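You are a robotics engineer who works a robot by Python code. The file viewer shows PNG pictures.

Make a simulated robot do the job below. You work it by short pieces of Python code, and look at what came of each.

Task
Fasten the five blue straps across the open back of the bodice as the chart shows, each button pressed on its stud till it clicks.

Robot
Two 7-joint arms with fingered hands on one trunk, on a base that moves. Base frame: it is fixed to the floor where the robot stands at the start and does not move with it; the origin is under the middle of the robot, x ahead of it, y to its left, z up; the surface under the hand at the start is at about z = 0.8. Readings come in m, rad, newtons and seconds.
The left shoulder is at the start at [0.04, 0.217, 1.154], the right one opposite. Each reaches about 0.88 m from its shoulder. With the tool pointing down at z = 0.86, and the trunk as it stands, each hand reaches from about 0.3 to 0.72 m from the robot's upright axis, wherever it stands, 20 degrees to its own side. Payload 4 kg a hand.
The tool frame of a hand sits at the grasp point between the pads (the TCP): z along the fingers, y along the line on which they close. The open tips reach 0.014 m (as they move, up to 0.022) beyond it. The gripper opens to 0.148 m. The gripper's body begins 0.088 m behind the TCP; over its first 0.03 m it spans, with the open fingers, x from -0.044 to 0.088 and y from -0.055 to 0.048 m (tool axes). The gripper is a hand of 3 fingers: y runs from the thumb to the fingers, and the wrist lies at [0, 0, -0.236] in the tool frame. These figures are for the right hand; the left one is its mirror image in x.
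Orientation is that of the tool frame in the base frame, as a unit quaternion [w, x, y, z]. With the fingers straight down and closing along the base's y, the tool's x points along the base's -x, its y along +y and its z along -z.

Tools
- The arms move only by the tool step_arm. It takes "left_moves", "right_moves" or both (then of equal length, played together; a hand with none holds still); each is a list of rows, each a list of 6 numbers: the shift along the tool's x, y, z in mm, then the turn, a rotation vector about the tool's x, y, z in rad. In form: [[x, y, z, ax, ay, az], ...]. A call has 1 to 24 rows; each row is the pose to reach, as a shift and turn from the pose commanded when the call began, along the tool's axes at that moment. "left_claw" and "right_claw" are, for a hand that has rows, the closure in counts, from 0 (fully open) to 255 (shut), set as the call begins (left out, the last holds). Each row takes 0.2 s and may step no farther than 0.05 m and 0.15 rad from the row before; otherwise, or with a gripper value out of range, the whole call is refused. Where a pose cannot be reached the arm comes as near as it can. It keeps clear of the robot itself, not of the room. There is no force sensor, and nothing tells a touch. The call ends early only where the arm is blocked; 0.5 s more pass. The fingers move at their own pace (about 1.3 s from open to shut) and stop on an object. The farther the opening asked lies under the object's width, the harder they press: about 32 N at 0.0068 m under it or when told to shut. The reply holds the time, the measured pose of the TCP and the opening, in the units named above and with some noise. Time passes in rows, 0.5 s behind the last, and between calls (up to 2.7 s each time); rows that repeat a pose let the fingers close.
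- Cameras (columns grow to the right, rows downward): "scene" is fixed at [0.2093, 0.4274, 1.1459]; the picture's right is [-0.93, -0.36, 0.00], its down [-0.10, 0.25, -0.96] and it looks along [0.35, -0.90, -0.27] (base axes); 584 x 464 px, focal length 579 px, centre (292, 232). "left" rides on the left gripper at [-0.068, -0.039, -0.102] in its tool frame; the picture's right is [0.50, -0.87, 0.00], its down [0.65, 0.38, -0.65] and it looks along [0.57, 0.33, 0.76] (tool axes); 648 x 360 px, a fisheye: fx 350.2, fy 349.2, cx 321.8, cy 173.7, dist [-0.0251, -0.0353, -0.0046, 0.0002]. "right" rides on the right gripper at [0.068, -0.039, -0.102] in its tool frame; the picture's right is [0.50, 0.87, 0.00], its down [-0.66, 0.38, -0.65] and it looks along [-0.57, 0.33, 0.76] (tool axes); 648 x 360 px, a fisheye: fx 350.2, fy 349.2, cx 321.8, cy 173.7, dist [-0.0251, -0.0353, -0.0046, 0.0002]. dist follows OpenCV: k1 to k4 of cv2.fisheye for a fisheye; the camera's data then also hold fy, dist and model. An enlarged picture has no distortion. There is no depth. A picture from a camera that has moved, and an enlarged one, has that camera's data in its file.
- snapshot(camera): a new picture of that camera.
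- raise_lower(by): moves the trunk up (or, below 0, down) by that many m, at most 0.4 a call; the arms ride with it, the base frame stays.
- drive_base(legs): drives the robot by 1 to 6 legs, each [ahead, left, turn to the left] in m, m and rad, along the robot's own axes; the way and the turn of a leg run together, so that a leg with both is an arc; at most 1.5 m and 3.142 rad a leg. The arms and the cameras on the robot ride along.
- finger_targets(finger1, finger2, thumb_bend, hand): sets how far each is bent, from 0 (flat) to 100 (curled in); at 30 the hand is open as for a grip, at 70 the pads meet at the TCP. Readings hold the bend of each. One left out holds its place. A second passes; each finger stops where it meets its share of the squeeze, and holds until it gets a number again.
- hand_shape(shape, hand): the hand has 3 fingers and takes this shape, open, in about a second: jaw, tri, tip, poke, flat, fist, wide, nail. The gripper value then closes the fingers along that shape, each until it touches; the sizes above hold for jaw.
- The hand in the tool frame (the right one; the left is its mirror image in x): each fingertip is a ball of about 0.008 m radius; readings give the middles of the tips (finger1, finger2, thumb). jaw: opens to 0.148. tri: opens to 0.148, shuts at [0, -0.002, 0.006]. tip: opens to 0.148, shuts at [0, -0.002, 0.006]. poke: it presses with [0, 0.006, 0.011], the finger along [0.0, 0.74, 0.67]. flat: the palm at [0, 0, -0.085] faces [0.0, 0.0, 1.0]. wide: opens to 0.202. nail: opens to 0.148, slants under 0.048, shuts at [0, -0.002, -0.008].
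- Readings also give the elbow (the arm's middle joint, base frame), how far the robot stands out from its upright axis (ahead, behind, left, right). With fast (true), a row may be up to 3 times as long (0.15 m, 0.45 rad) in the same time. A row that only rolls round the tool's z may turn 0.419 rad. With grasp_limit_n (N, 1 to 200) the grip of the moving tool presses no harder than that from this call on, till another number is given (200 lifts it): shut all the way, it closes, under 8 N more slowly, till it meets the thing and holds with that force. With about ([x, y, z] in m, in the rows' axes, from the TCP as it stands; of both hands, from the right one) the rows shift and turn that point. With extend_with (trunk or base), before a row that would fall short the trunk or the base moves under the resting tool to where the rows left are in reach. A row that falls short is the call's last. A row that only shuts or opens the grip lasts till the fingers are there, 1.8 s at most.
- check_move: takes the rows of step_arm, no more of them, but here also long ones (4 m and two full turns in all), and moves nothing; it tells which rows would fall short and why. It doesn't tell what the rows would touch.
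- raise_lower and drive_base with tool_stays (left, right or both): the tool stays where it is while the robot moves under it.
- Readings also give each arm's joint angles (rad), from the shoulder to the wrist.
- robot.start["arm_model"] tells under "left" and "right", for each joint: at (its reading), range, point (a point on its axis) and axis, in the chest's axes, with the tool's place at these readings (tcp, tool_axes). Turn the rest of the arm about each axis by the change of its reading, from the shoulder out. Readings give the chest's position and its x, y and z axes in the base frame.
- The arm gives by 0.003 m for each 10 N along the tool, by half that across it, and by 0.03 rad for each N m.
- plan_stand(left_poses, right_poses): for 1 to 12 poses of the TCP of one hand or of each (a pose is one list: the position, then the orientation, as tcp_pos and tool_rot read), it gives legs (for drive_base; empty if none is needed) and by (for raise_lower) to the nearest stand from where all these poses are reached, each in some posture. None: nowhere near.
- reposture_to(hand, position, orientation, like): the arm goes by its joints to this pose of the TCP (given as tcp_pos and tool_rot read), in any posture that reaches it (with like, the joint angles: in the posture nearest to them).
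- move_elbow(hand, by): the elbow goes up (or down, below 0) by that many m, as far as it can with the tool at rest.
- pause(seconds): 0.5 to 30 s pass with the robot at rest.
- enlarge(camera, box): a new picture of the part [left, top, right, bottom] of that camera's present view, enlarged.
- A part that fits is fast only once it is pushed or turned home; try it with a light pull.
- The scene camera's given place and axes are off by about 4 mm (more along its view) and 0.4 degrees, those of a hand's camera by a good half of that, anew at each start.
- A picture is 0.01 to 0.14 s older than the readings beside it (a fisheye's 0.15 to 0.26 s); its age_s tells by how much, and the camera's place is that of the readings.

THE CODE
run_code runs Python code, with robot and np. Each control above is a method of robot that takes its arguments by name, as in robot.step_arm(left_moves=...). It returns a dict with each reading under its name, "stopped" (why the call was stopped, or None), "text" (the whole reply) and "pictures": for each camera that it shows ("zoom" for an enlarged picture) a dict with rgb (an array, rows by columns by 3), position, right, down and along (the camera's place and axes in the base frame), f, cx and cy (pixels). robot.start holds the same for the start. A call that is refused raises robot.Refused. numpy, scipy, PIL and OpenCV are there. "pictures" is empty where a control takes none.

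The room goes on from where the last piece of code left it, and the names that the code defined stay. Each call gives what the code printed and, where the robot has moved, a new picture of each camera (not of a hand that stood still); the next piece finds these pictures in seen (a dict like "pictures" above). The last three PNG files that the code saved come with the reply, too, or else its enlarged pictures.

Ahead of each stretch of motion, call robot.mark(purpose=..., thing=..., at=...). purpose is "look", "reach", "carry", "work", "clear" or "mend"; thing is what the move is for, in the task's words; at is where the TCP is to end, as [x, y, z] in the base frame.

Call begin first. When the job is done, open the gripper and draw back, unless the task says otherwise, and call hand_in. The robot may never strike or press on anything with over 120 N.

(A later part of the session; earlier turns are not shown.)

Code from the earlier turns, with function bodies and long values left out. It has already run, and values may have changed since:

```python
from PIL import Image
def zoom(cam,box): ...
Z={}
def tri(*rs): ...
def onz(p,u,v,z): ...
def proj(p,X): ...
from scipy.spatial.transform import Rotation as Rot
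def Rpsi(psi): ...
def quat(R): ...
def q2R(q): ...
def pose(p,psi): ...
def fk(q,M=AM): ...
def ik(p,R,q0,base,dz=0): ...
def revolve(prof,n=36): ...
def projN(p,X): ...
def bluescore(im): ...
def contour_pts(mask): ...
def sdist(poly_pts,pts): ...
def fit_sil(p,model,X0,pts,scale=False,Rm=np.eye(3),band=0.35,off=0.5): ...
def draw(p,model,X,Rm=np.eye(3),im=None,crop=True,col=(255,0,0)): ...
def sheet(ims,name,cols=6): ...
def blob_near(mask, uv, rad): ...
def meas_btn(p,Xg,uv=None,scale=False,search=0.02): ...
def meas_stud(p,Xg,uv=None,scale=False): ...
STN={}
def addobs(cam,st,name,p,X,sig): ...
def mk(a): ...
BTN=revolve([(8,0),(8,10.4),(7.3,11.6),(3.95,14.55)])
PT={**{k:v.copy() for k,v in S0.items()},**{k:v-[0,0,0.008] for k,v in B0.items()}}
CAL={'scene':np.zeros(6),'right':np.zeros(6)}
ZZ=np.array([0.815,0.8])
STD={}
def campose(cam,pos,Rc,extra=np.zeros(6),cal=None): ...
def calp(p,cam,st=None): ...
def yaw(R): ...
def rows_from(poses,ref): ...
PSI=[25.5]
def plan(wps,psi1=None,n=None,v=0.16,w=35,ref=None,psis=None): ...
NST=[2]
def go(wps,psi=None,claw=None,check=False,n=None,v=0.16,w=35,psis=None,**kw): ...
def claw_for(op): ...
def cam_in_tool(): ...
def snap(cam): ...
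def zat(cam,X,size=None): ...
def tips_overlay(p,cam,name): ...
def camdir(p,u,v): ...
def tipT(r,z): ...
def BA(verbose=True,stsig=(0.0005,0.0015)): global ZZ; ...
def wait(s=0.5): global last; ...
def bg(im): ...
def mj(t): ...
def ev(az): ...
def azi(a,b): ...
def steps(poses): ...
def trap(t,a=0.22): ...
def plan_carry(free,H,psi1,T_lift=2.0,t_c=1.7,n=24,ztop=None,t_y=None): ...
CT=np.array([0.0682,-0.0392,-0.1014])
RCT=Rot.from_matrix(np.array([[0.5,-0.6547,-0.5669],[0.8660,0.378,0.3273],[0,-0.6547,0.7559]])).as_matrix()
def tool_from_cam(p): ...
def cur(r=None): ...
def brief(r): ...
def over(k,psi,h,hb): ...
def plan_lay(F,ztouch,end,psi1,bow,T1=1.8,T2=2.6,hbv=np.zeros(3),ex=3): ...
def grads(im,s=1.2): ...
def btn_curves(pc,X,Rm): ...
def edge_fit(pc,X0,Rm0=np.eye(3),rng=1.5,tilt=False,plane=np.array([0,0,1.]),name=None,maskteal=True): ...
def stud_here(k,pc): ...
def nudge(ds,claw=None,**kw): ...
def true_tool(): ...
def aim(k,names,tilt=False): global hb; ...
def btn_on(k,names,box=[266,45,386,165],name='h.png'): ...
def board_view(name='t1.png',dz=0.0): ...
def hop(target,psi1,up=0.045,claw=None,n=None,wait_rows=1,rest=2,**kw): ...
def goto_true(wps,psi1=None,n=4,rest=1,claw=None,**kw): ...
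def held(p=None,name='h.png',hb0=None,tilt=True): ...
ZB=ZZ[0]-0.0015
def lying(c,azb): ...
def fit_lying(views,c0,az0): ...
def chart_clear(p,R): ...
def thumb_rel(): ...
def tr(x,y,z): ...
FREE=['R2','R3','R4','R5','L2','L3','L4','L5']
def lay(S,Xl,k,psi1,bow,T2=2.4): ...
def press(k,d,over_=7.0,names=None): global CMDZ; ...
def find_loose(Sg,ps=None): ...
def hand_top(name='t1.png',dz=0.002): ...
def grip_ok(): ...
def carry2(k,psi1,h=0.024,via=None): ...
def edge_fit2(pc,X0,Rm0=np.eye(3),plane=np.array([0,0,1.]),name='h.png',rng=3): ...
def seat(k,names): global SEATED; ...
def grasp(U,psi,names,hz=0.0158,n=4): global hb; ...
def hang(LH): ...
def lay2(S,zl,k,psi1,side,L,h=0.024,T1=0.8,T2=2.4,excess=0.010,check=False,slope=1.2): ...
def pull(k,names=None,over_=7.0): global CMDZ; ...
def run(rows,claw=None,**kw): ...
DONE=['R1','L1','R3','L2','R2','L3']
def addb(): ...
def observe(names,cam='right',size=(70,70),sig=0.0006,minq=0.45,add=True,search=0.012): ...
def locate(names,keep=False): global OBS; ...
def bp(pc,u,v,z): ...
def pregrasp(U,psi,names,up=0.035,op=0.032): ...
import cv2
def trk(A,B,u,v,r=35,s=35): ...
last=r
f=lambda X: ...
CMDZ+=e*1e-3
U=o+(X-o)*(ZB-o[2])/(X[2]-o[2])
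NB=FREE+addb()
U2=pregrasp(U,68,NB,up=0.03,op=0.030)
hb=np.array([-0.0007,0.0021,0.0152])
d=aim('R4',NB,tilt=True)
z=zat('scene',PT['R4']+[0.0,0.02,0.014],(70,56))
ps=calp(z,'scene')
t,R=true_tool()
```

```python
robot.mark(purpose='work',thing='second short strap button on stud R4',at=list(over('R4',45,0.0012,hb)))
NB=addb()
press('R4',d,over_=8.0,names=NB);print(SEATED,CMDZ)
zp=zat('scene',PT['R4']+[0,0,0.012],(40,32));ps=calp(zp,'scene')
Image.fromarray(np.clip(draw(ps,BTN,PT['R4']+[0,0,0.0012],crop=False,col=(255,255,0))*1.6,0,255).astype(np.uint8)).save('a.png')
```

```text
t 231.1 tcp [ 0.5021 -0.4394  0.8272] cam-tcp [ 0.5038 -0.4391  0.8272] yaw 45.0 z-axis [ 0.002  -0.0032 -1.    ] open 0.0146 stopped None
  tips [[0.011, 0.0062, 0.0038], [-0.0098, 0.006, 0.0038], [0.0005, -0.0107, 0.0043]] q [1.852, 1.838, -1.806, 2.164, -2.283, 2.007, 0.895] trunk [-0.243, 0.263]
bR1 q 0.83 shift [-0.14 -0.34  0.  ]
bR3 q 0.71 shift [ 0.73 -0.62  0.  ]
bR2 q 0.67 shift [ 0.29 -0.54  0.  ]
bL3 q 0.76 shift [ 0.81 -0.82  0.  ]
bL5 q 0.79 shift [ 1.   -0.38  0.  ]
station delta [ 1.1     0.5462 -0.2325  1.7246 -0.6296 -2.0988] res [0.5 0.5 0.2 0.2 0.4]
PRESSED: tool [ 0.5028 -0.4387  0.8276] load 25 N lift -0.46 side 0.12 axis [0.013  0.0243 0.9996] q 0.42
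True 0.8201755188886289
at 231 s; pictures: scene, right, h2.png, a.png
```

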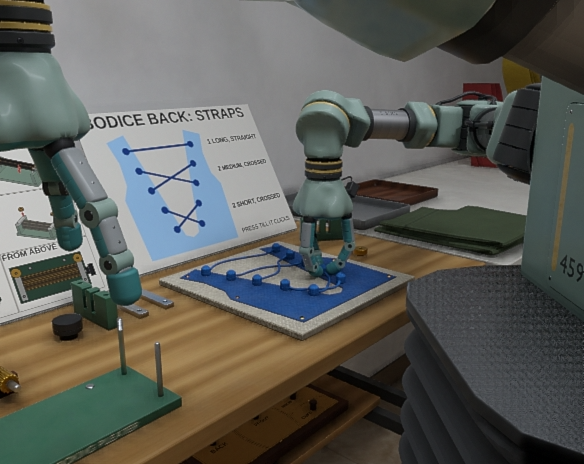

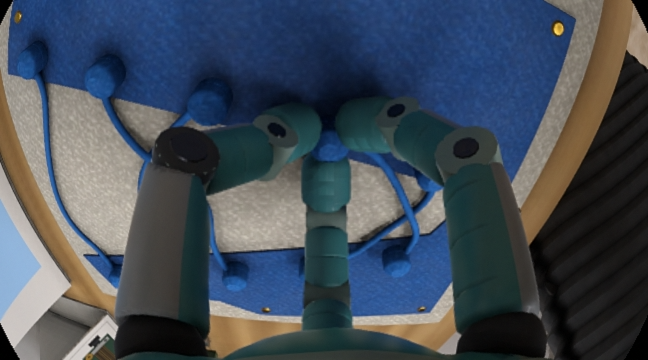

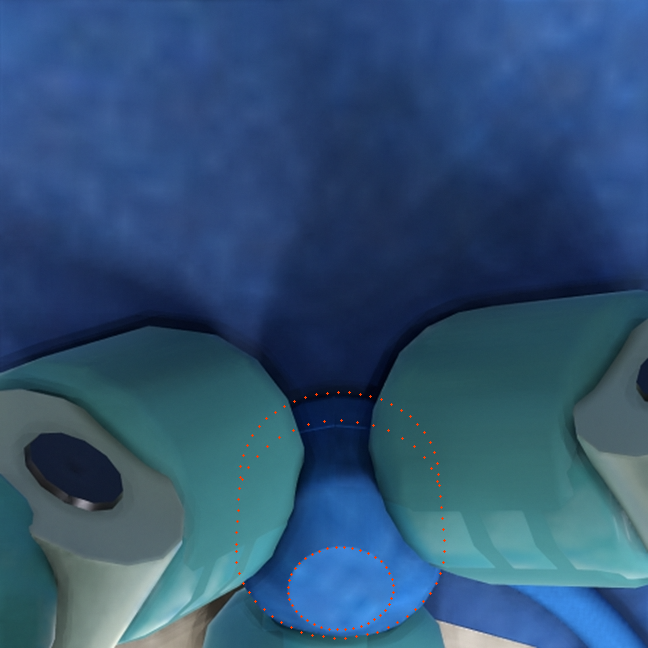

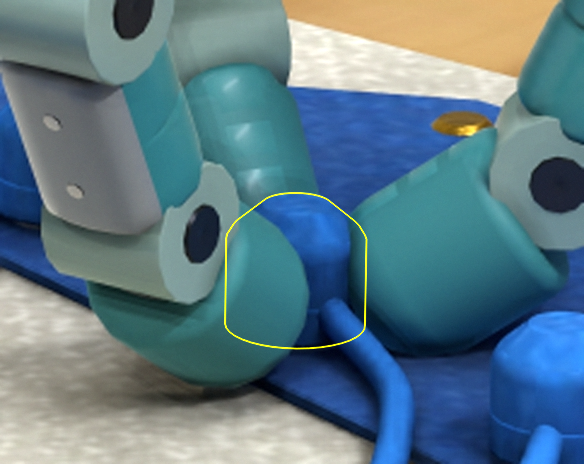

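```python
e=10.7
nudge([[0,0,4.5],[0,0,8],[0,0,9.6],[0,0,e],[0,0,e],[0,0,e]],claw=255,grasp_limit_n=4);CMDZ+=e*1e-3
btn_on('R4',NB)
zq=zat('scene',PT['R4']+[0,0,0.012],(40,32));ps=calp(zq,'scene')
Image.fromarray(np.clip(draw(ps,BTN,PT['R4']+[0,0,0.0012],crop=False,col=(255,255,0))*1.6,0,255).astype(np.uint8)).save('a.png')
for n,(u,v,r) in dict(joint=(202,232,35),top=(305,210,18),cord=(335,315,18)).items(): print(n,trk(zp['rgb'],zq['rgb'],u,v,r=r,s=45))
```

```text
t 232.4 tcp [ 0.5026 -0.4381  0.8298] cam-tcp [ 0.5017 -0.4371  0.8285] yaw 45.2 z-axis [-0.002  -0.0044 -1.    ] open 0.0126 stopped None
  tips [[0.0118, 0.0069, 0.006], [-0.0123, 0.0062, 0.0052], [0.0001, -0.0133, 0.0046]] q [1.845, 1.838, -1.787, 2.171, -2.283, 2.025, 0.89] trunk [-0.243, 0.263]
bR1 q 0.82 shift [-2.39  1.87  0.  ]
bR3 q 0.69 shift [-1.53  1.07  0.  ]
bR2 q 0.67 shift [-2.01  1.45  0.  ]
bL3 q 0.69 shift [-2.08  0.02  0.  ]
bL5 q 0.72 shift [-1.14 -0.19  0.  ]
station delta [-1.13   -0.0645 -1.8122  0.4058 -1.4698  0.6584] res [0.3 0.2 0.2 0.1 0.1]
true tool [ 0.5026 -0.4387  0.8298] cmd z 0.8309 | off if seated (mm) [-0.0798  0.1699] = lift of 0.21 mm q 0.50
joint (np.int64(-1), np.int64(-21), 1.0)
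top (np.int64(0), np.int64(0), 0.99)
cord (np.int64(0), np.int64(-1), 0.99)
at 232 s; pictures: scene, h.png, a.png
```

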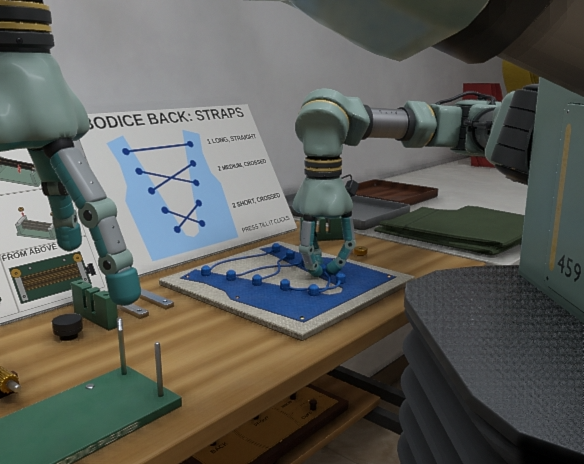

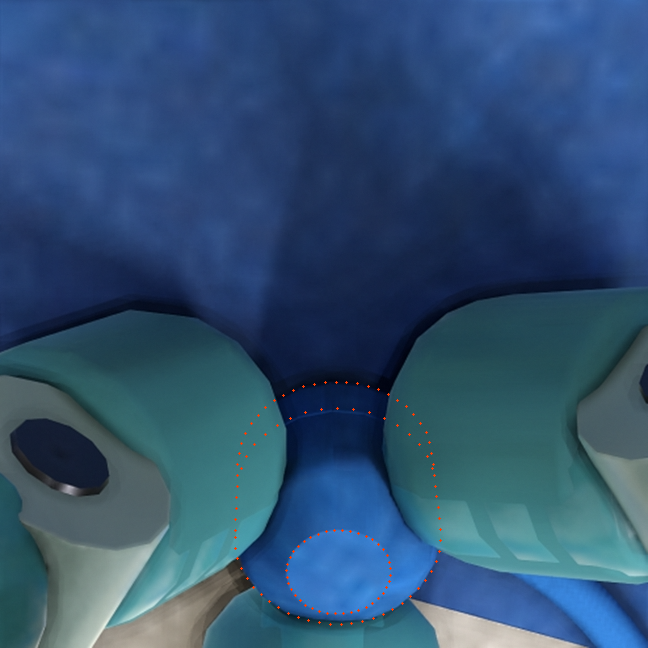

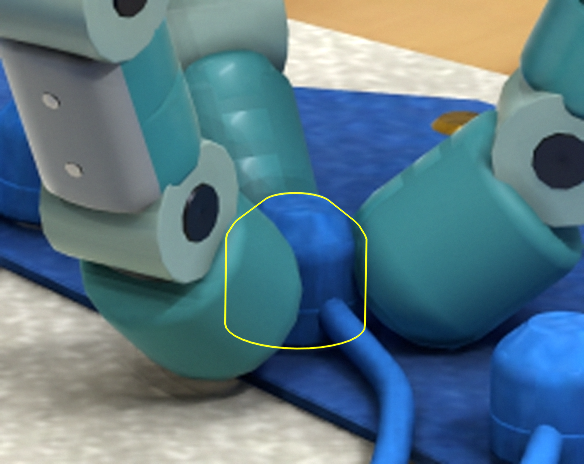

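```python
DONE.append('R4');FREE.remove('R4')
robot.mark(purpose='clear',thing='bodice',at=[0.49,-0.46,0.965])
nudge([[0,0,-0.5],[0,0,6],[0,0,22],[0,0,45]],claw=claw_for(0.028),grasp_limit_n=200)
nudge([[-2,-3,14],[-5,-9,38],[-9,-16,64],[-11,-20,82],[-12,-22,90],[-12,-22,90]],claw=0)
ims=[]
for k in ['L1','L2','L3','L4','L5','R1','R2','R3','R4','R5']:
    z=zat('scene',PT[k]+[0,0,0.007],(22,18));ps=calp(z,'scene')
    im=np.clip(draw(ps,BTN,PT[k]+[0,0,0.0012],crop=False,col=(255,255,0))*1.7,0,255).astype(np.uint8)
    c=im.shape[1]//2;im=np.ascontiguousarray(im[60:420,c-160:c+160]);cv2.putText(im,k,(5,30),0,1,(255,0,0),2);ims.append(im)
Image.fromarray(np.vstack([np.hstack(ims[:5]),np.hstack(ims[5:])])).save('a.png')
z=zoom('scene',[95,95,415,345]);Image.fromarray(z['rgb']).save('b.png')
board_view('t1.png',dz=0.002)
```

```text
t 234.7 tcp [ 0.503  -0.4383  0.8747] cam-tcp [ 0.5028 -0.4401  0.873 ] yaw 45.0 z-axis [ 0.0011 -0.0037 -1.    ] open 0.0286 stopped None
  tips [[0.0191, 0.0118, 0.0056], [-0.0191, 0.0103, 0.0062], [0.0, -0.0219, 0.0062]] q [1.812, 1.819, -1.606, 2.161, -2.295, 2.208, 0.792] trunk [-0.243, 0.263]
t 236.3 tcp [ 0.4924 -0.4622  0.965 ] cam-tcp [ 0.4905 -0.4614  0.9646] yaw 45.1 z-axis [-0.0011 -0.0021 -1.    ] open 0.148 stopped None
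  tips [[0.071, 0.0413, 0.006], [-0.0722, 0.0414, 0.0063], [0.0005, -0.0812, 0.0062]] q [1.592, 1.815, -1.126, 2.079, -2.409, 2.604, 0.466] trunk [-0.243, 0.263]
at 236 s; pictures: scene, right, a.png, b.png, t1.png
```

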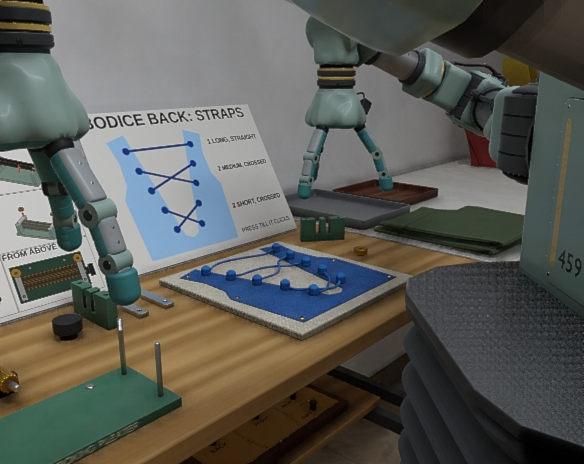

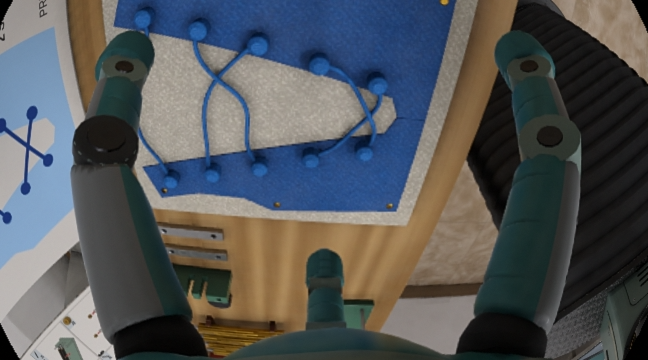

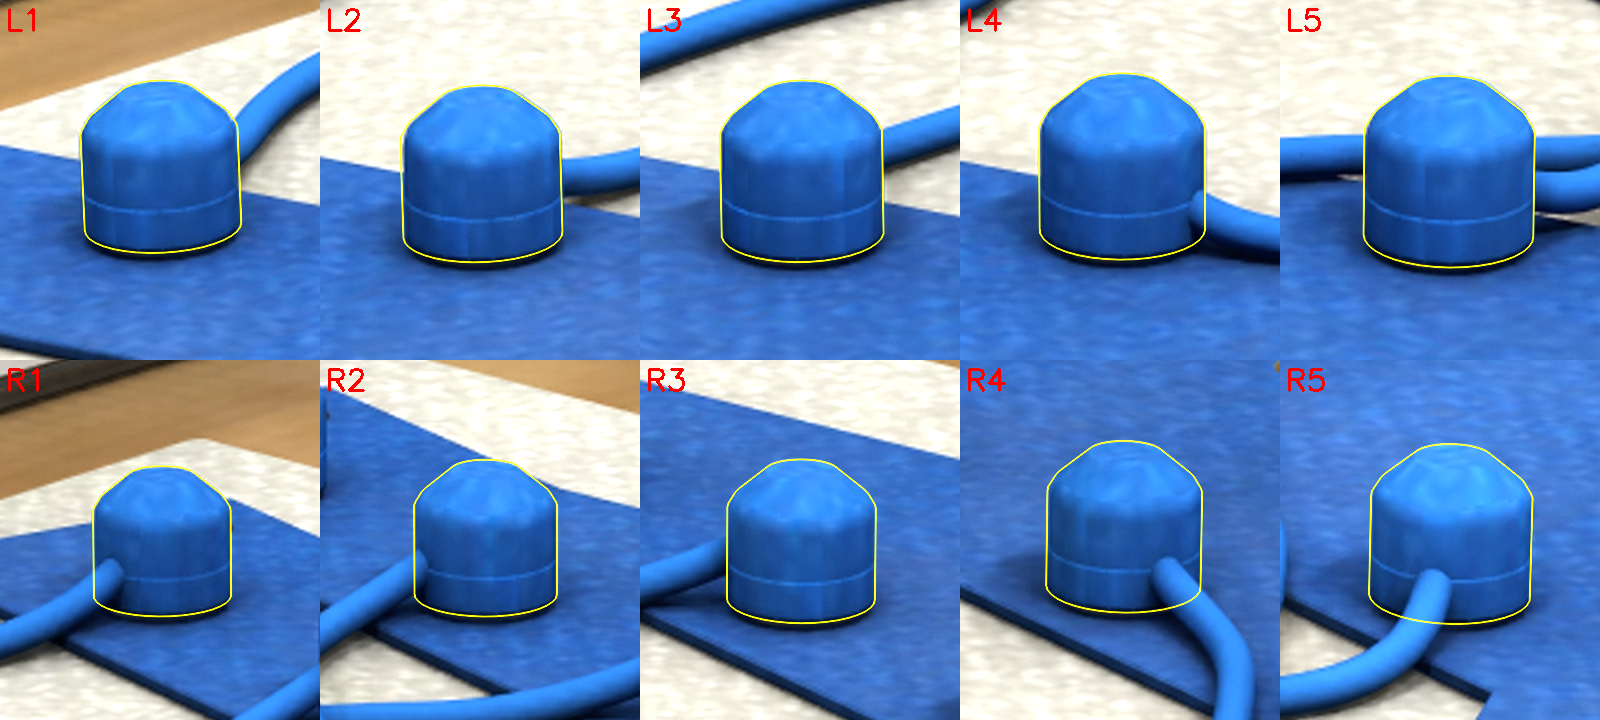

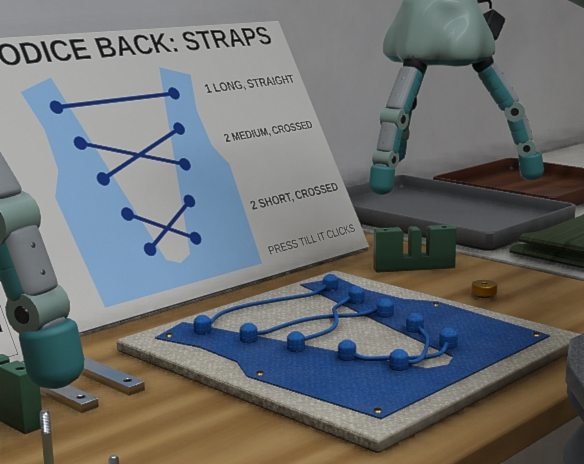

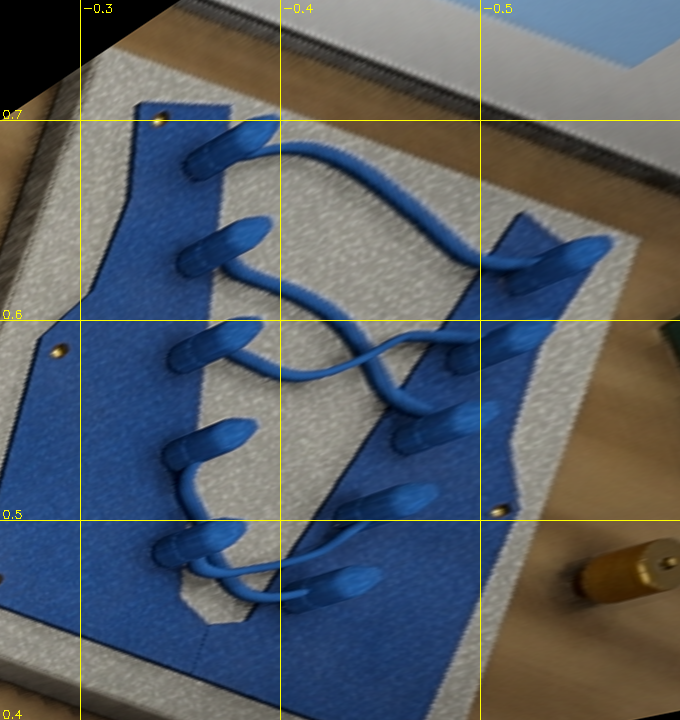

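```python
def tool_at(key,delta=True):
    pos,Rc=STN[key];o,R=campose('right',pos,Rc,STD.get(key,np.zeros(6)) if delta else np.zeros(6))
    Rn=R@Rot.from_rotvec(CAL['right'][3:]).as_matrix().T;on=o-Rn@CAL['right'][:3]
    Rt=Rot.from_matrix(Rn@RCT.T).as_matrix();return on-Rt@CT,Rt
studs=[k for k in PT if k[0] in 'LR']
for key in sorted(k for k in STN if k[0]=='right'):
    t0,R_=tool_at(key,False);t1,_=tool_at(key)
    k=min(studs,key=lambda k:np.linalg.norm((PT[k]-t1)[:2]))
    if np.linalg.norm((PT[k]-t1)[:2])<0.008: print(key[1],k,'yaw %.0f'%yaw(R_),'reading z %.1f'%((t0[2]-ZZ[0])*1e3),'picture z %.1f'%((t1[2]-ZZ[0])*1e3))
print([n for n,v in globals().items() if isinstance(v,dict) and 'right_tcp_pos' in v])
```

```text
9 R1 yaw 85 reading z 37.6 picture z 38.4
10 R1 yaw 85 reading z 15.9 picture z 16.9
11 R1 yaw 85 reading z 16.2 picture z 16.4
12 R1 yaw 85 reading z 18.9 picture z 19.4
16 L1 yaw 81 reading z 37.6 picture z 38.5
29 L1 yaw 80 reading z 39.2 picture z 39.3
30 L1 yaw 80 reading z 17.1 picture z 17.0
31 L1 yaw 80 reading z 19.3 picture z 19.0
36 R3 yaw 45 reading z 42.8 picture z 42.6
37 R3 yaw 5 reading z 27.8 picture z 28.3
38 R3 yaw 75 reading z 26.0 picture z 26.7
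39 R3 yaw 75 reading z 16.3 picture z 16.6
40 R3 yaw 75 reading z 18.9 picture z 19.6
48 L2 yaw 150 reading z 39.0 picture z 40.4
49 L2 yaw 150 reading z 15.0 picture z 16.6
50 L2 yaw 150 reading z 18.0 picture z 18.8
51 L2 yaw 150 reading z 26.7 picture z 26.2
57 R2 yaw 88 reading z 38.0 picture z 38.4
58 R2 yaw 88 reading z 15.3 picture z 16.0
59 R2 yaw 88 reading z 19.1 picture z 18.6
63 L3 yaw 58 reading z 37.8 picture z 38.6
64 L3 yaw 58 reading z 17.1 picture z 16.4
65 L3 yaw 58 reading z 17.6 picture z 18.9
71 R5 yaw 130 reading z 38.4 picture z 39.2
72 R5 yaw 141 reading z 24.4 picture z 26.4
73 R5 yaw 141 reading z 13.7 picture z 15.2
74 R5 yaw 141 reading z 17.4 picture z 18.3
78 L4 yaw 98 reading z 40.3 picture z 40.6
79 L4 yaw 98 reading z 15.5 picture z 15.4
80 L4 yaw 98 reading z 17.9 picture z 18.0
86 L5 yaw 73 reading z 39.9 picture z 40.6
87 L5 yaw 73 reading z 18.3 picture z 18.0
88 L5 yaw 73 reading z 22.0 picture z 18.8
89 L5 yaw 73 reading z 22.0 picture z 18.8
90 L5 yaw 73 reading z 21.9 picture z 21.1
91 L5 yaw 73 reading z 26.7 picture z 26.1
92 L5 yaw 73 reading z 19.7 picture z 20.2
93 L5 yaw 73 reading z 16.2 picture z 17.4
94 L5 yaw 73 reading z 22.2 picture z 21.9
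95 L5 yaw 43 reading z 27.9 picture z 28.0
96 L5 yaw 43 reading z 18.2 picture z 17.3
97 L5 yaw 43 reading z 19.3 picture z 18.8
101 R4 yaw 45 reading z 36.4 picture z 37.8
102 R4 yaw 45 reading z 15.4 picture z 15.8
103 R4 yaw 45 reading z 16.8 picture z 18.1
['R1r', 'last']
at 236 s; pictures: none, as the robot has not moved
```

```python
NB=addb();locate(NB)
K=PT['L5'];p=zat('right',K+[0,-0.01,0.003],(90,90));pc=calp(p,'right',NST[0])
s=0.0001;x0,x1,y0,y1=K[0]-0.04,K[0]+0.04,K[1]-0.05,K[1]+0.03
nu,nv=int((y1-y0)/s),int((x1-x0)/s);uu,vv=np.meshgrid(np.arange(nu),np.arange(nv))
P=np.stack([x1-vv*s,y1-uu*s,np.full(uu.shape,ZZ[0]+0.002)],-1).reshape(-1,3);uv=projN(pc,P).reshape(nv,nu,2).astype(np.float32)
im=cv2.remap(np.clip(pc['rgb']*1.5,0,255).astype(np.uint8),uv[...,0],uv[...,1],cv2.INTER_LINEAR)
f=lambda X:(int((y1-X[1])/s),int((x1-X[0])/s))
cv2.circle(im,f(K),80,(255,0,0),1)
hb=np.array([-0.0004,0.002,0.016])
for ps_,col in [(43,(255,255,0)),(20,(0,255,0)),(-10,(255,0,255))]:
    c=K-Rpsi(ps_)@hb
    for a in (150,30,270):
        a=np.radians(a+ps_)
        for r_ in (0.0145,0.023): cv2.circle(im,f(c+r_*np.array([np.cos(a),np.sin(a),0])),40,col,1)
Image.fromarray(im).save('a.png');Image.fromarray(p['rgb']).save('b.png')
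```

```text
bR1 q 0.70 shift [-1.76  0.11  0.  ]
bL1 q 0.69 shift [-1.32  0.3   0.  ]
bR3 q 0.72 shift [-1.71  0.19  0.  ]
bL2 q 0.70 shift [-1.67  0.36  0.  ]
bR2 q 0.66 shift [-1.75  0.14  0.  ]
bL3 q 0.67 shift [-1.59  0.49  0.  ]
bR5 q 0.72 shift [-1.9  0.5  0. ]
bL4 q 0.70 shift [-1.59  0.67  0.  ]
bL5 q 0.71 shift [-1.74  0.63  0.  ]
bR4 q 0.71 shift [-1.84  0.32  0.  ]
station delta [-1.4881  0.0447  0.654   0.5796 -0.8718 -1.4178] res [0.1 0.4 0.2 0.4 0.1 0.1 0.1 0.3 0.1 0.2]
at 236 s; pictures: a.png, b.png
```

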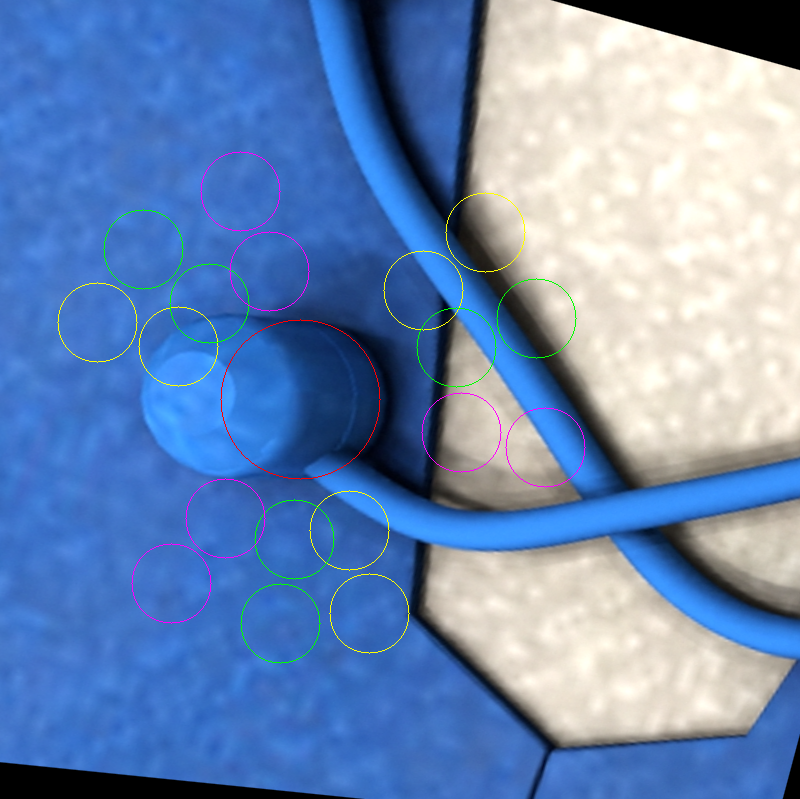

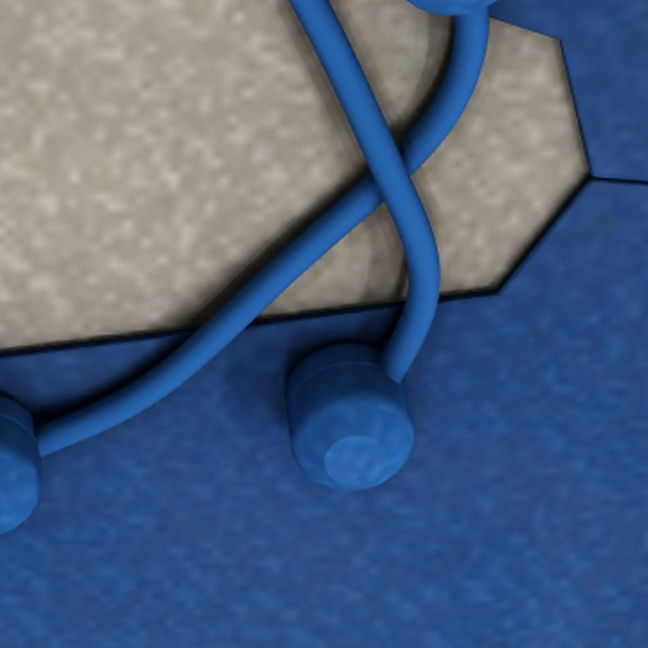

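```python
hb=np.array([-0.0003,0.0015,0.0162]);psi=14
G=over('L5',psi,0.0012,hb);robot.mark(purpose='reach',thing='second short strap button on stud L5',at=list(G))
ref=true_tool();t0,R_=ref;E=G+[0,0,0.022];n=9;poses=[]
for i in range(1,n+1):
    a=0.5-0.5*np.cos(np.pi*min(1,i/(n-1)));b=0.5-0.5*np.cos(np.pi*i/n);p=t0+(E-t0)*np.array([a,a,b]);poses.append((p,Rpsi(45+(psi-45)*a)))
poses+=[poses[-1]]*3;print(steps(poses))
run(rows_from(poses,ref),claw_for(0.027));PSI[0]=psi
locate(NB);t,R=true_tool();print('to go',(G-t)*1e3)
Z['h']=zoom('right',[246,20,406,180]);pc=calp(Z['h'],'right',NST[0]);Image.fromarray(draw(pc,BTN,PT['bL5'],crop=False)).save('b.png')
```

```text
(np.float64(0.029398309098582053), np.float64(0.10352583125785968))
t 239.0 tcp [ 0.4843 -0.3452  0.8525] cam-tcp [ 0.4838 -0.3465  0.851 ] yaw 13.8 z-axis [-0.0037 -0.0005 -1.    ] open 0.026 stopped None
  tips [[0.017, 0.01, 0.0057], [-0.0178, 0.0092, 0.0058], [-0.0007, -0.0209, 0.0052]] q [1.639, 1.648, -1.569, 2.367, -2.18, 1.984, 1.84] trunk [-0.243, 0.263]
bR3 q 0.67 shift [-1.34  1.29  0.  ]
bR2 q 0.74 shift [-1.81  1.68  0.  ]
station delta [-0.6753  0.5181 -0.9344 -0.1087 -1.1971 -0.4803] res [0.1 0.3]
to go [  0.8565  -0.0142 -22.8475]
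at 239 s; pictures: scene, right, b.png
```

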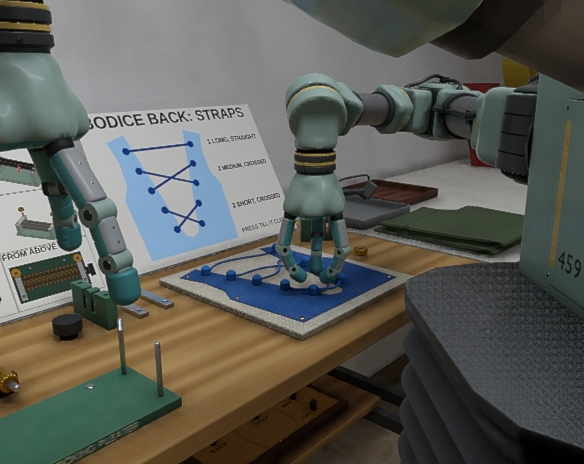

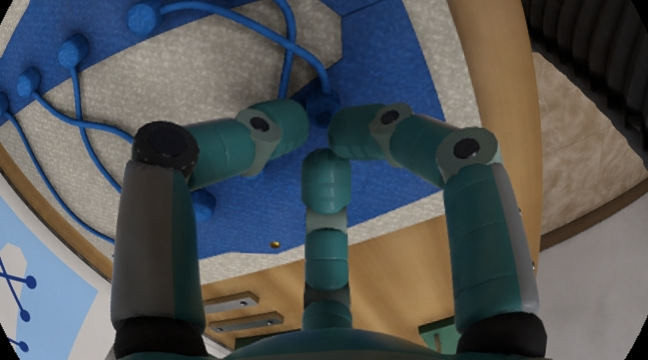

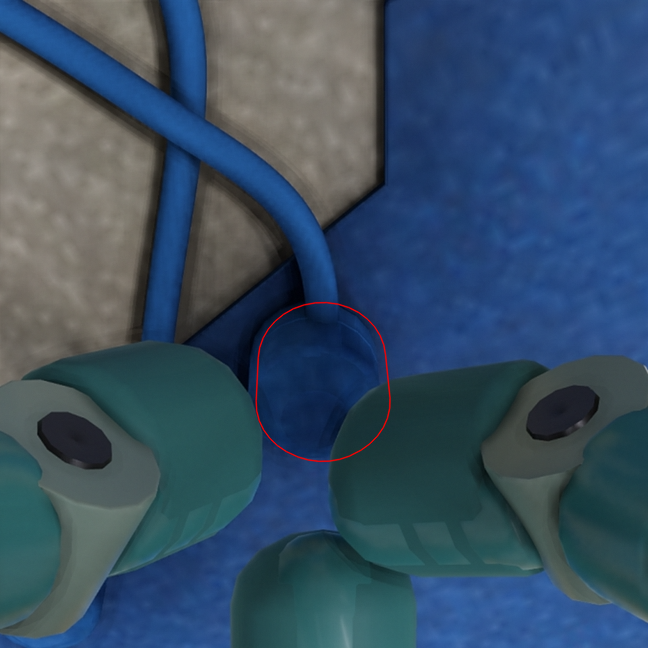

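```python
z=zat('scene',PT['L5']+[0,0,0.025],(70,56));Image.fromarray(np.clip(z['rgb']*1.5,0,255).astype(np.uint8)).save('a.png')
print(last['text'][:1500])
r=robot.pause(seconds=0.5);last=r;NST[0]+=1;print(r['right_opening'],r['right_fingertips'],r['right_bend'])
locate(NB);t,R=true_tool();print('to go',(G-t)*1e3)
Z['h']=zoom('right',[246,20,406,180]);pc=calp(Z['h'],'right',NST[0]);Image.fromarray(draw(pc,BTN,PT['bL5'],crop=False)).save('b.png')
z=zat('scene',PT['L5']+[0,0,0.025],(70,56));Image.fromarray(np.clip(z['rgb']*1.5,0,255).astype(np.uint8)).save('c.png')
```

```text
time_s: 239.0
left_tcp_pos: [0.5355, 0.1244, 1.0043]
left_tool_rot: [-0.001, -0.22, 0.975, 0.001]
left_opening: 0.148
left_shape: jaw
left_bend: [30.0, 30.0, 30.0]
left_fingertips: [[-0.0706, 0.0412, 0.0063], [0.0707, 0.0409, 0.0059], [0.0001, -0.0819, 0.0052]]
left_joint angles: [1.981, 0.096, -1.7, 1.257, -1.806, 1.976, -1.077]
left_elbow: [0.2987, 0.2839, 1.2175]
right_tcp_pos: [0.4843, -0.3452, 0.8525]
right_tool_rot: [-0.002, -0.12, 0.993, 0.0]
right_opening: 0.026
right_shape: jaw
right_bend: [64.0, 64.0, 63.0]
right_fingertips: [[0.017, 0.01, 0.0057], [-0.0178, 0.0092, 0.0058], [-0.0007, -0.0209, 0.0052]]
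right_joint angles: [1.639, 1.648, -1.569, 2.367, -2.18, 1.984, 1.84]
right_elbow: [0.3429, -0.5868, 1.0749]
right joints allow a turn about the tool's z of: [1.047, -4.712]
trunk travel left (down, up): [-0.243, 0.263]
robot x, y, heading: [0.0564, -0.0781, 0.445]
stands out: [0.616, 0.276, 0.288, 0.653]
chest position: [0.0597, -0.08, 1.0748]
chest axes: [[0.9034, 0.4288, -0.0036], [-0.4288, 0.9034, 0.0021], [0.0041, -0.0004, 1.0]]
0.0271 [[0.018, 0.011, 0.0062], [-0.0181, 0.0113, 0.0055], [-0.0007, -0.0209, 0.0052]] [63.0, 63.0, 62.0]
bR3 q 0.68 shift [-1.22  1.27  0.  ]
bR2 q 0.74 shift [-1.66  1.62  0.  ]
bL3 q 0.62 shift [-1.78 -0.53  0.  ]
bL5 q 0.65 shift [-0.47 -0.88  0.  ]
station delta [ 0.3423  1.1968 -1.9736  0.2681 -0.6645  0.9497] res [0.5 0.2 0.3 0.5]
to go [  1.7618  -0.5625 -24.15  ]
at 240 s; pictures: scene, a.png, b.png, c.png
```

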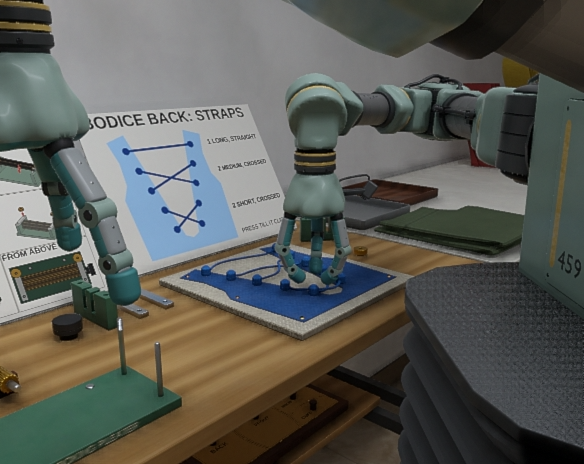

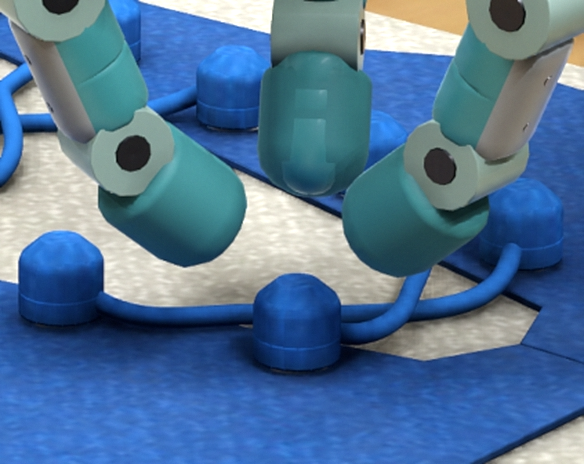

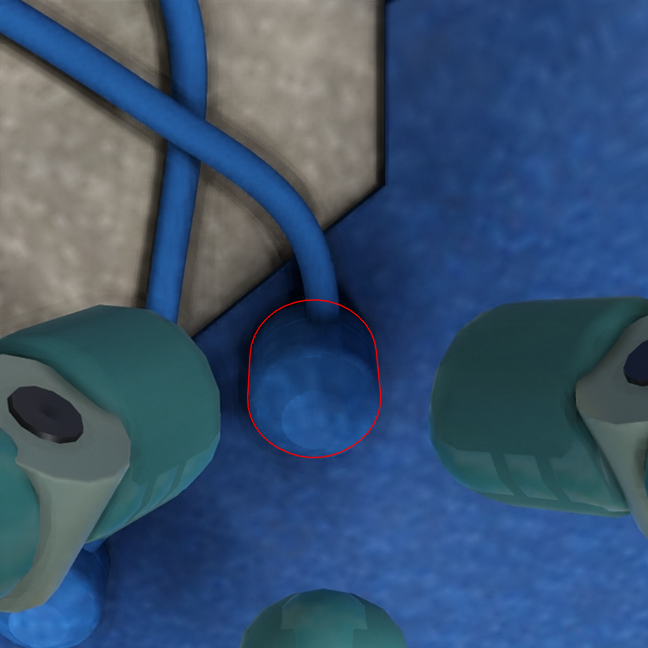

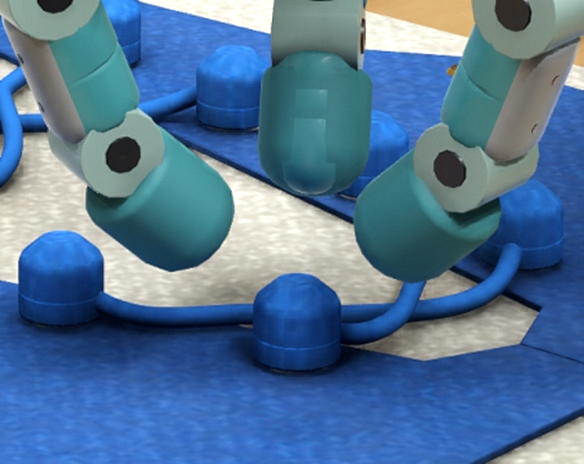

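```python
nudge([[0.8,-0.2,-6],[1.4,-0.3,-15],[1.4,-0.3,-21.5],[1.4,-0.3,-23.6],[1.4,-0.3,-23.6]])
nudge([[0,0,0]]*5,claw=255,grasp_limit_n=4)
CMDZ=G[2];btn_on('L5',NB)
zp=zat('scene',PT['L5']+[0,0,0.012],(40,32));ps=calp(zp,'scene');zw=zat('scene',PT['L5']+[0,0,0.125],(60,48))
Image.fromarray(np.clip(draw(ps,BTN,PT['L5']+[0,0,0.0012],crop=False,col=(255,255,0))*1.6,0,255).astype(np.uint8)).save('a.png')
Image.fromarray(zw['rgb']).save('b.png')
```

```text
t 240.8 tcp [ 0.4859 -0.3473  0.8301] cam-tcp [ 0.4862 -0.3464  0.828 ] yaw 13.7 z-axis [-0.0049 -0.0001 -1.    ] open 0.0271 stopped None
  tips [[0.018, 0.011, 0.0062], [-0.0181, 0.0113, 0.0055], [-0.0007, -0.0209, 0.0052]] q [1.588, 1.648, -1.62, 2.363, -2.196, 1.881, 1.888] trunk [-0.243, 0.263]
t 242.7 tcp [ 0.4853 -0.3467  0.8301] cam-tcp [ 0.486  -0.3475  0.83  ] yaw 13.7 z-axis [-0.0034 -0.0039 -1.    ] open 0.0075 stopped None
  tips [[0.0125, 0.0069, 0.0076], [-0.0111, 0.0067, 0.007], [-0.0006, -0.0147, 0.007]] q [1.59, 1.646, -1.616, 2.363, -2.197, 1.888, 1.887] trunk [-0.243, 0.263]
bR3 q 0.74 shift [ 1.25 -0.1   0.  ]
bR4 q 0.60 shift [ 1.35 -0.29  0.  ]
station delta [ 1.0812 -0.5031 -0.499   0.2715 -0.2534  0.4729] res [0.4 0.4]
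true tool [ 0.4847 -0.3472  0.83  ] cmd z 0.8292 | off if seated (mm) [ 0.2083 -0.2439] = lift of -0.04 mm q 0.49
at 243 s; pictures: scene, right, h.png, a.png, b.png
```

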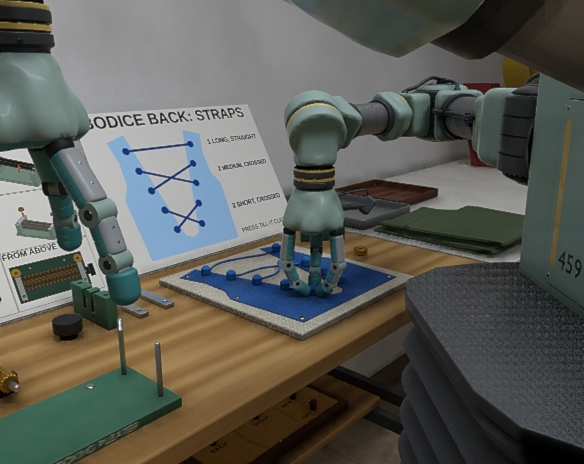

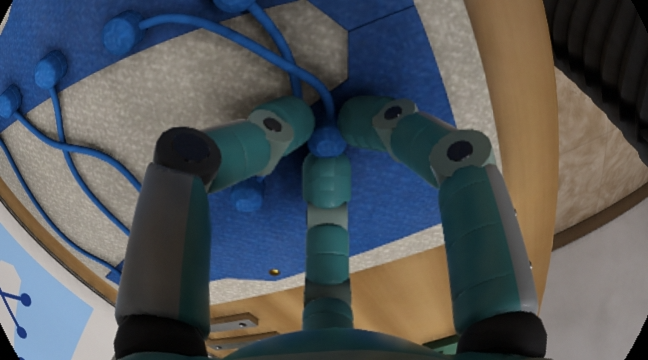

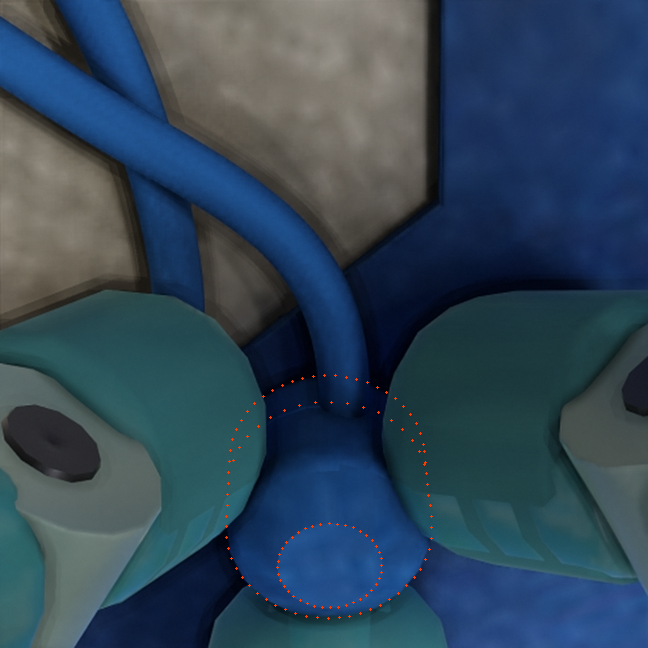

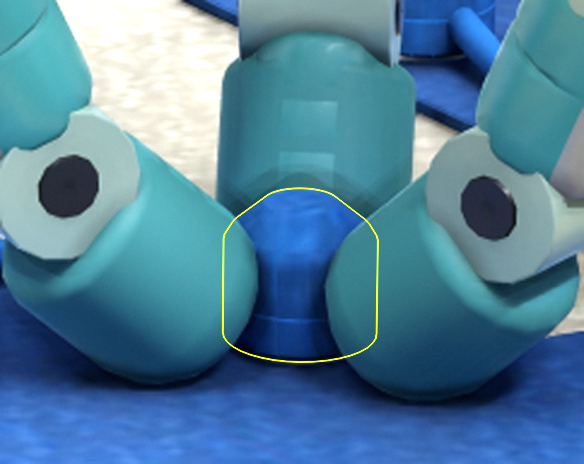

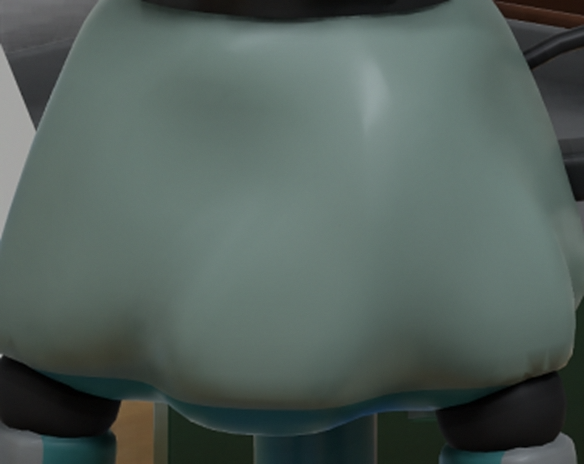

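```python
robot.mark(purpose='work',thing='second short strap button on stud L5 (light pull)',at=list(G+[0,0,0.003]))
nudge([[0,0,1.6],[0,0,3.2],[0,0,3.2],[0,0,3.2],[0,0,3.2]]);CMDZ+=0.0032
def chk():
    btn_on('L5',NB)
    zq=zat('scene',PT['L5']+[0,0,0.012],(40,32));ps=calp(zq,'scene');zw2=zat('scene',PT['L5']+[0,0,0.125],(60,48))
    Image.fromarray(np.clip(draw(ps,BTN,PT['L5']+[0,0,0.0012],crop=False,col=(255,255,0))*1.6,0,255).astype(np.uint8)).save('a.png')
    for n,(u,v,r) in dict(jointL=(68,186,32),jointR=(488,207,32),seam=(294,322,22),top=(300,205,22)).items(): print(n,trk(zp['rgb'],zq['rgb'],u,v,r=r,s=40))
    for n,(u,v,r) in dict(palm=(150,390,30),palm2=(420,395,30)).items(): print(n,trk(zw['rgb'],zw2['rgb'],u,v,r=r,s=30))
    P0=PT['L5']+[0,0.035,0.105];ps=calp(zw2,'scene');print('px per mm at palm',np.array(proj(ps,P0+[0,0,0.001]))-np.array(proj(ps,P0)))
chk()
```

```text
t 243.8 tcp [ 0.4862 -0.3467  0.8298] cam-tcp [ 0.4859 -0.3469  0.8295] yaw 13.8 z-axis [-0.0055 -0.0009 -1.    ] open 0.0077 stopped None
  tips [[0.0125, 0.0069, 0.0076], [-0.0111, 0.0067, 0.007], [-0.0006, -0.0147, 0.007]] q [1.59, 1.648, -1.613, 2.365, -2.194, 1.89, 1.885] trunk [-0.243, 0.263]
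bR3 q 0.74 shift [0.44 1.23 0.  ]
station delta [-0.4067 -0.7156 -0.7542  0.4728 -0.5464  0.2583] res [0.1]
true tool [ 0.4855 -0.348   0.8296] cmd z 0.8324 | off if seated (mm) [ 0.6101 -1.6859] = lift of -1.10 mm q 0.42
jointL (np.int64(1), np.int64(-6), 1.0)
jointR (np.int64(0), np.int64(-7), 1.0)
seam (np.int64(0), np.int64(0), 0.99)
top (np.int64(0), np.int64(0), 1.0)
palm (np.int64(1), np.int64(-4), 0.99)
palm2 (np.int64(1), np.int64(-5), 0.99)
px per mm at palm [ 0.0469 -6.6104]
at 244 s; pictures: scene, h.png, a.png
```

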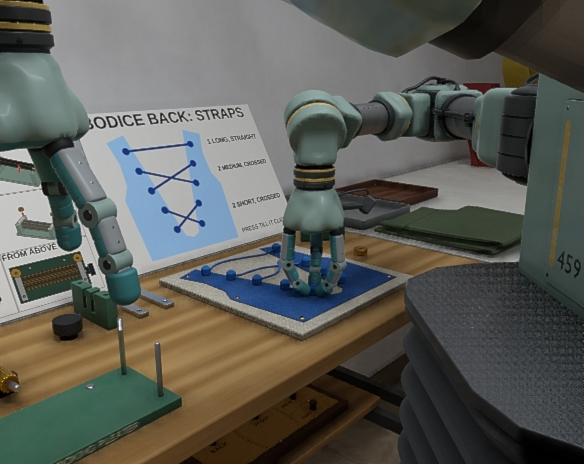

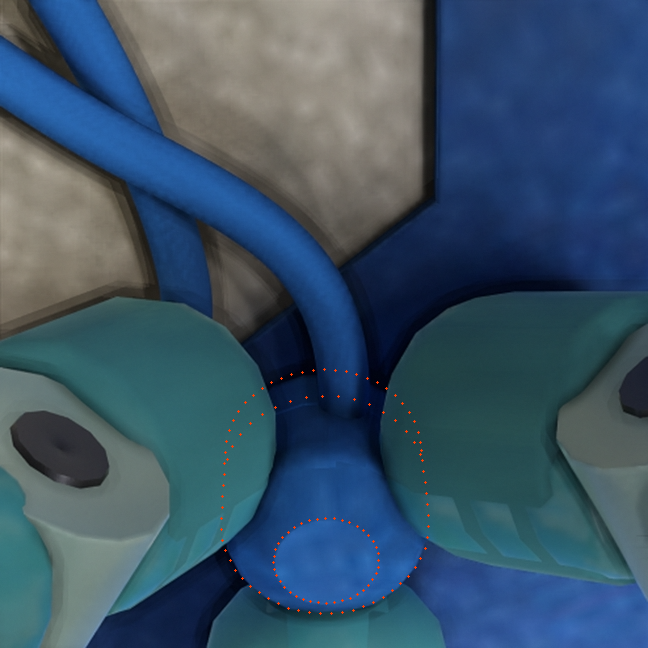

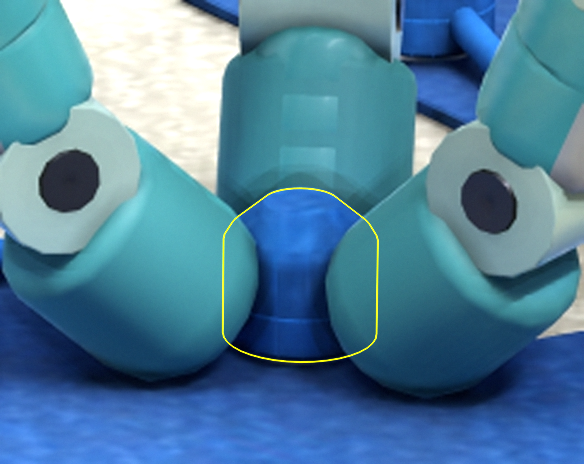

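```python
keys=sorted(k for k in STN if k[0]=='right')[-5:];print(keys,NST)
p0=Z['h'];p1=zoom('right',[246,20,406,180])
c0=calp(p0,'right',keys[-3][1]);c1=calp(p1,'right',NST[0])
s=0.0001;K=PT['L5'];x0,x1,y0,y1=K[0]-0.05,K[0]+0.04,K[1]-0.06,K[1]+0.01
nu,nv=int((y1-y0)/s),int((x1-x0)/s);uu,vv=np.meshgrid(np.arange(nu),np.arange(nv))
def tv(pc):
    P=np.stack([x1-vv*s,y1-uu*s,np.full(uu.shape,ZB)],-1).reshape(-1,3);uv=projN(pc,P).reshape(nv,nu,2).astype(np.float32)
    return cv2.remap(pc['rgb'],uv[...,0],uv[...,1],cv2.INTER_LINEAR)
T0,T1=tv(c0),tv(c1);Image.fromarray(np.hstack([T0,T1])).save('a.png')
print(c0['position'],c1['position'])
```

```text
[('right', 105), ('right', 106), ('right', 107), ('right', 109), ('right', 110)] [110]
[ 0.4281 -0.4024  0.9582] [ 0.4305 -0.4037  0.9346]
at 244 s; pictures: a.png
```

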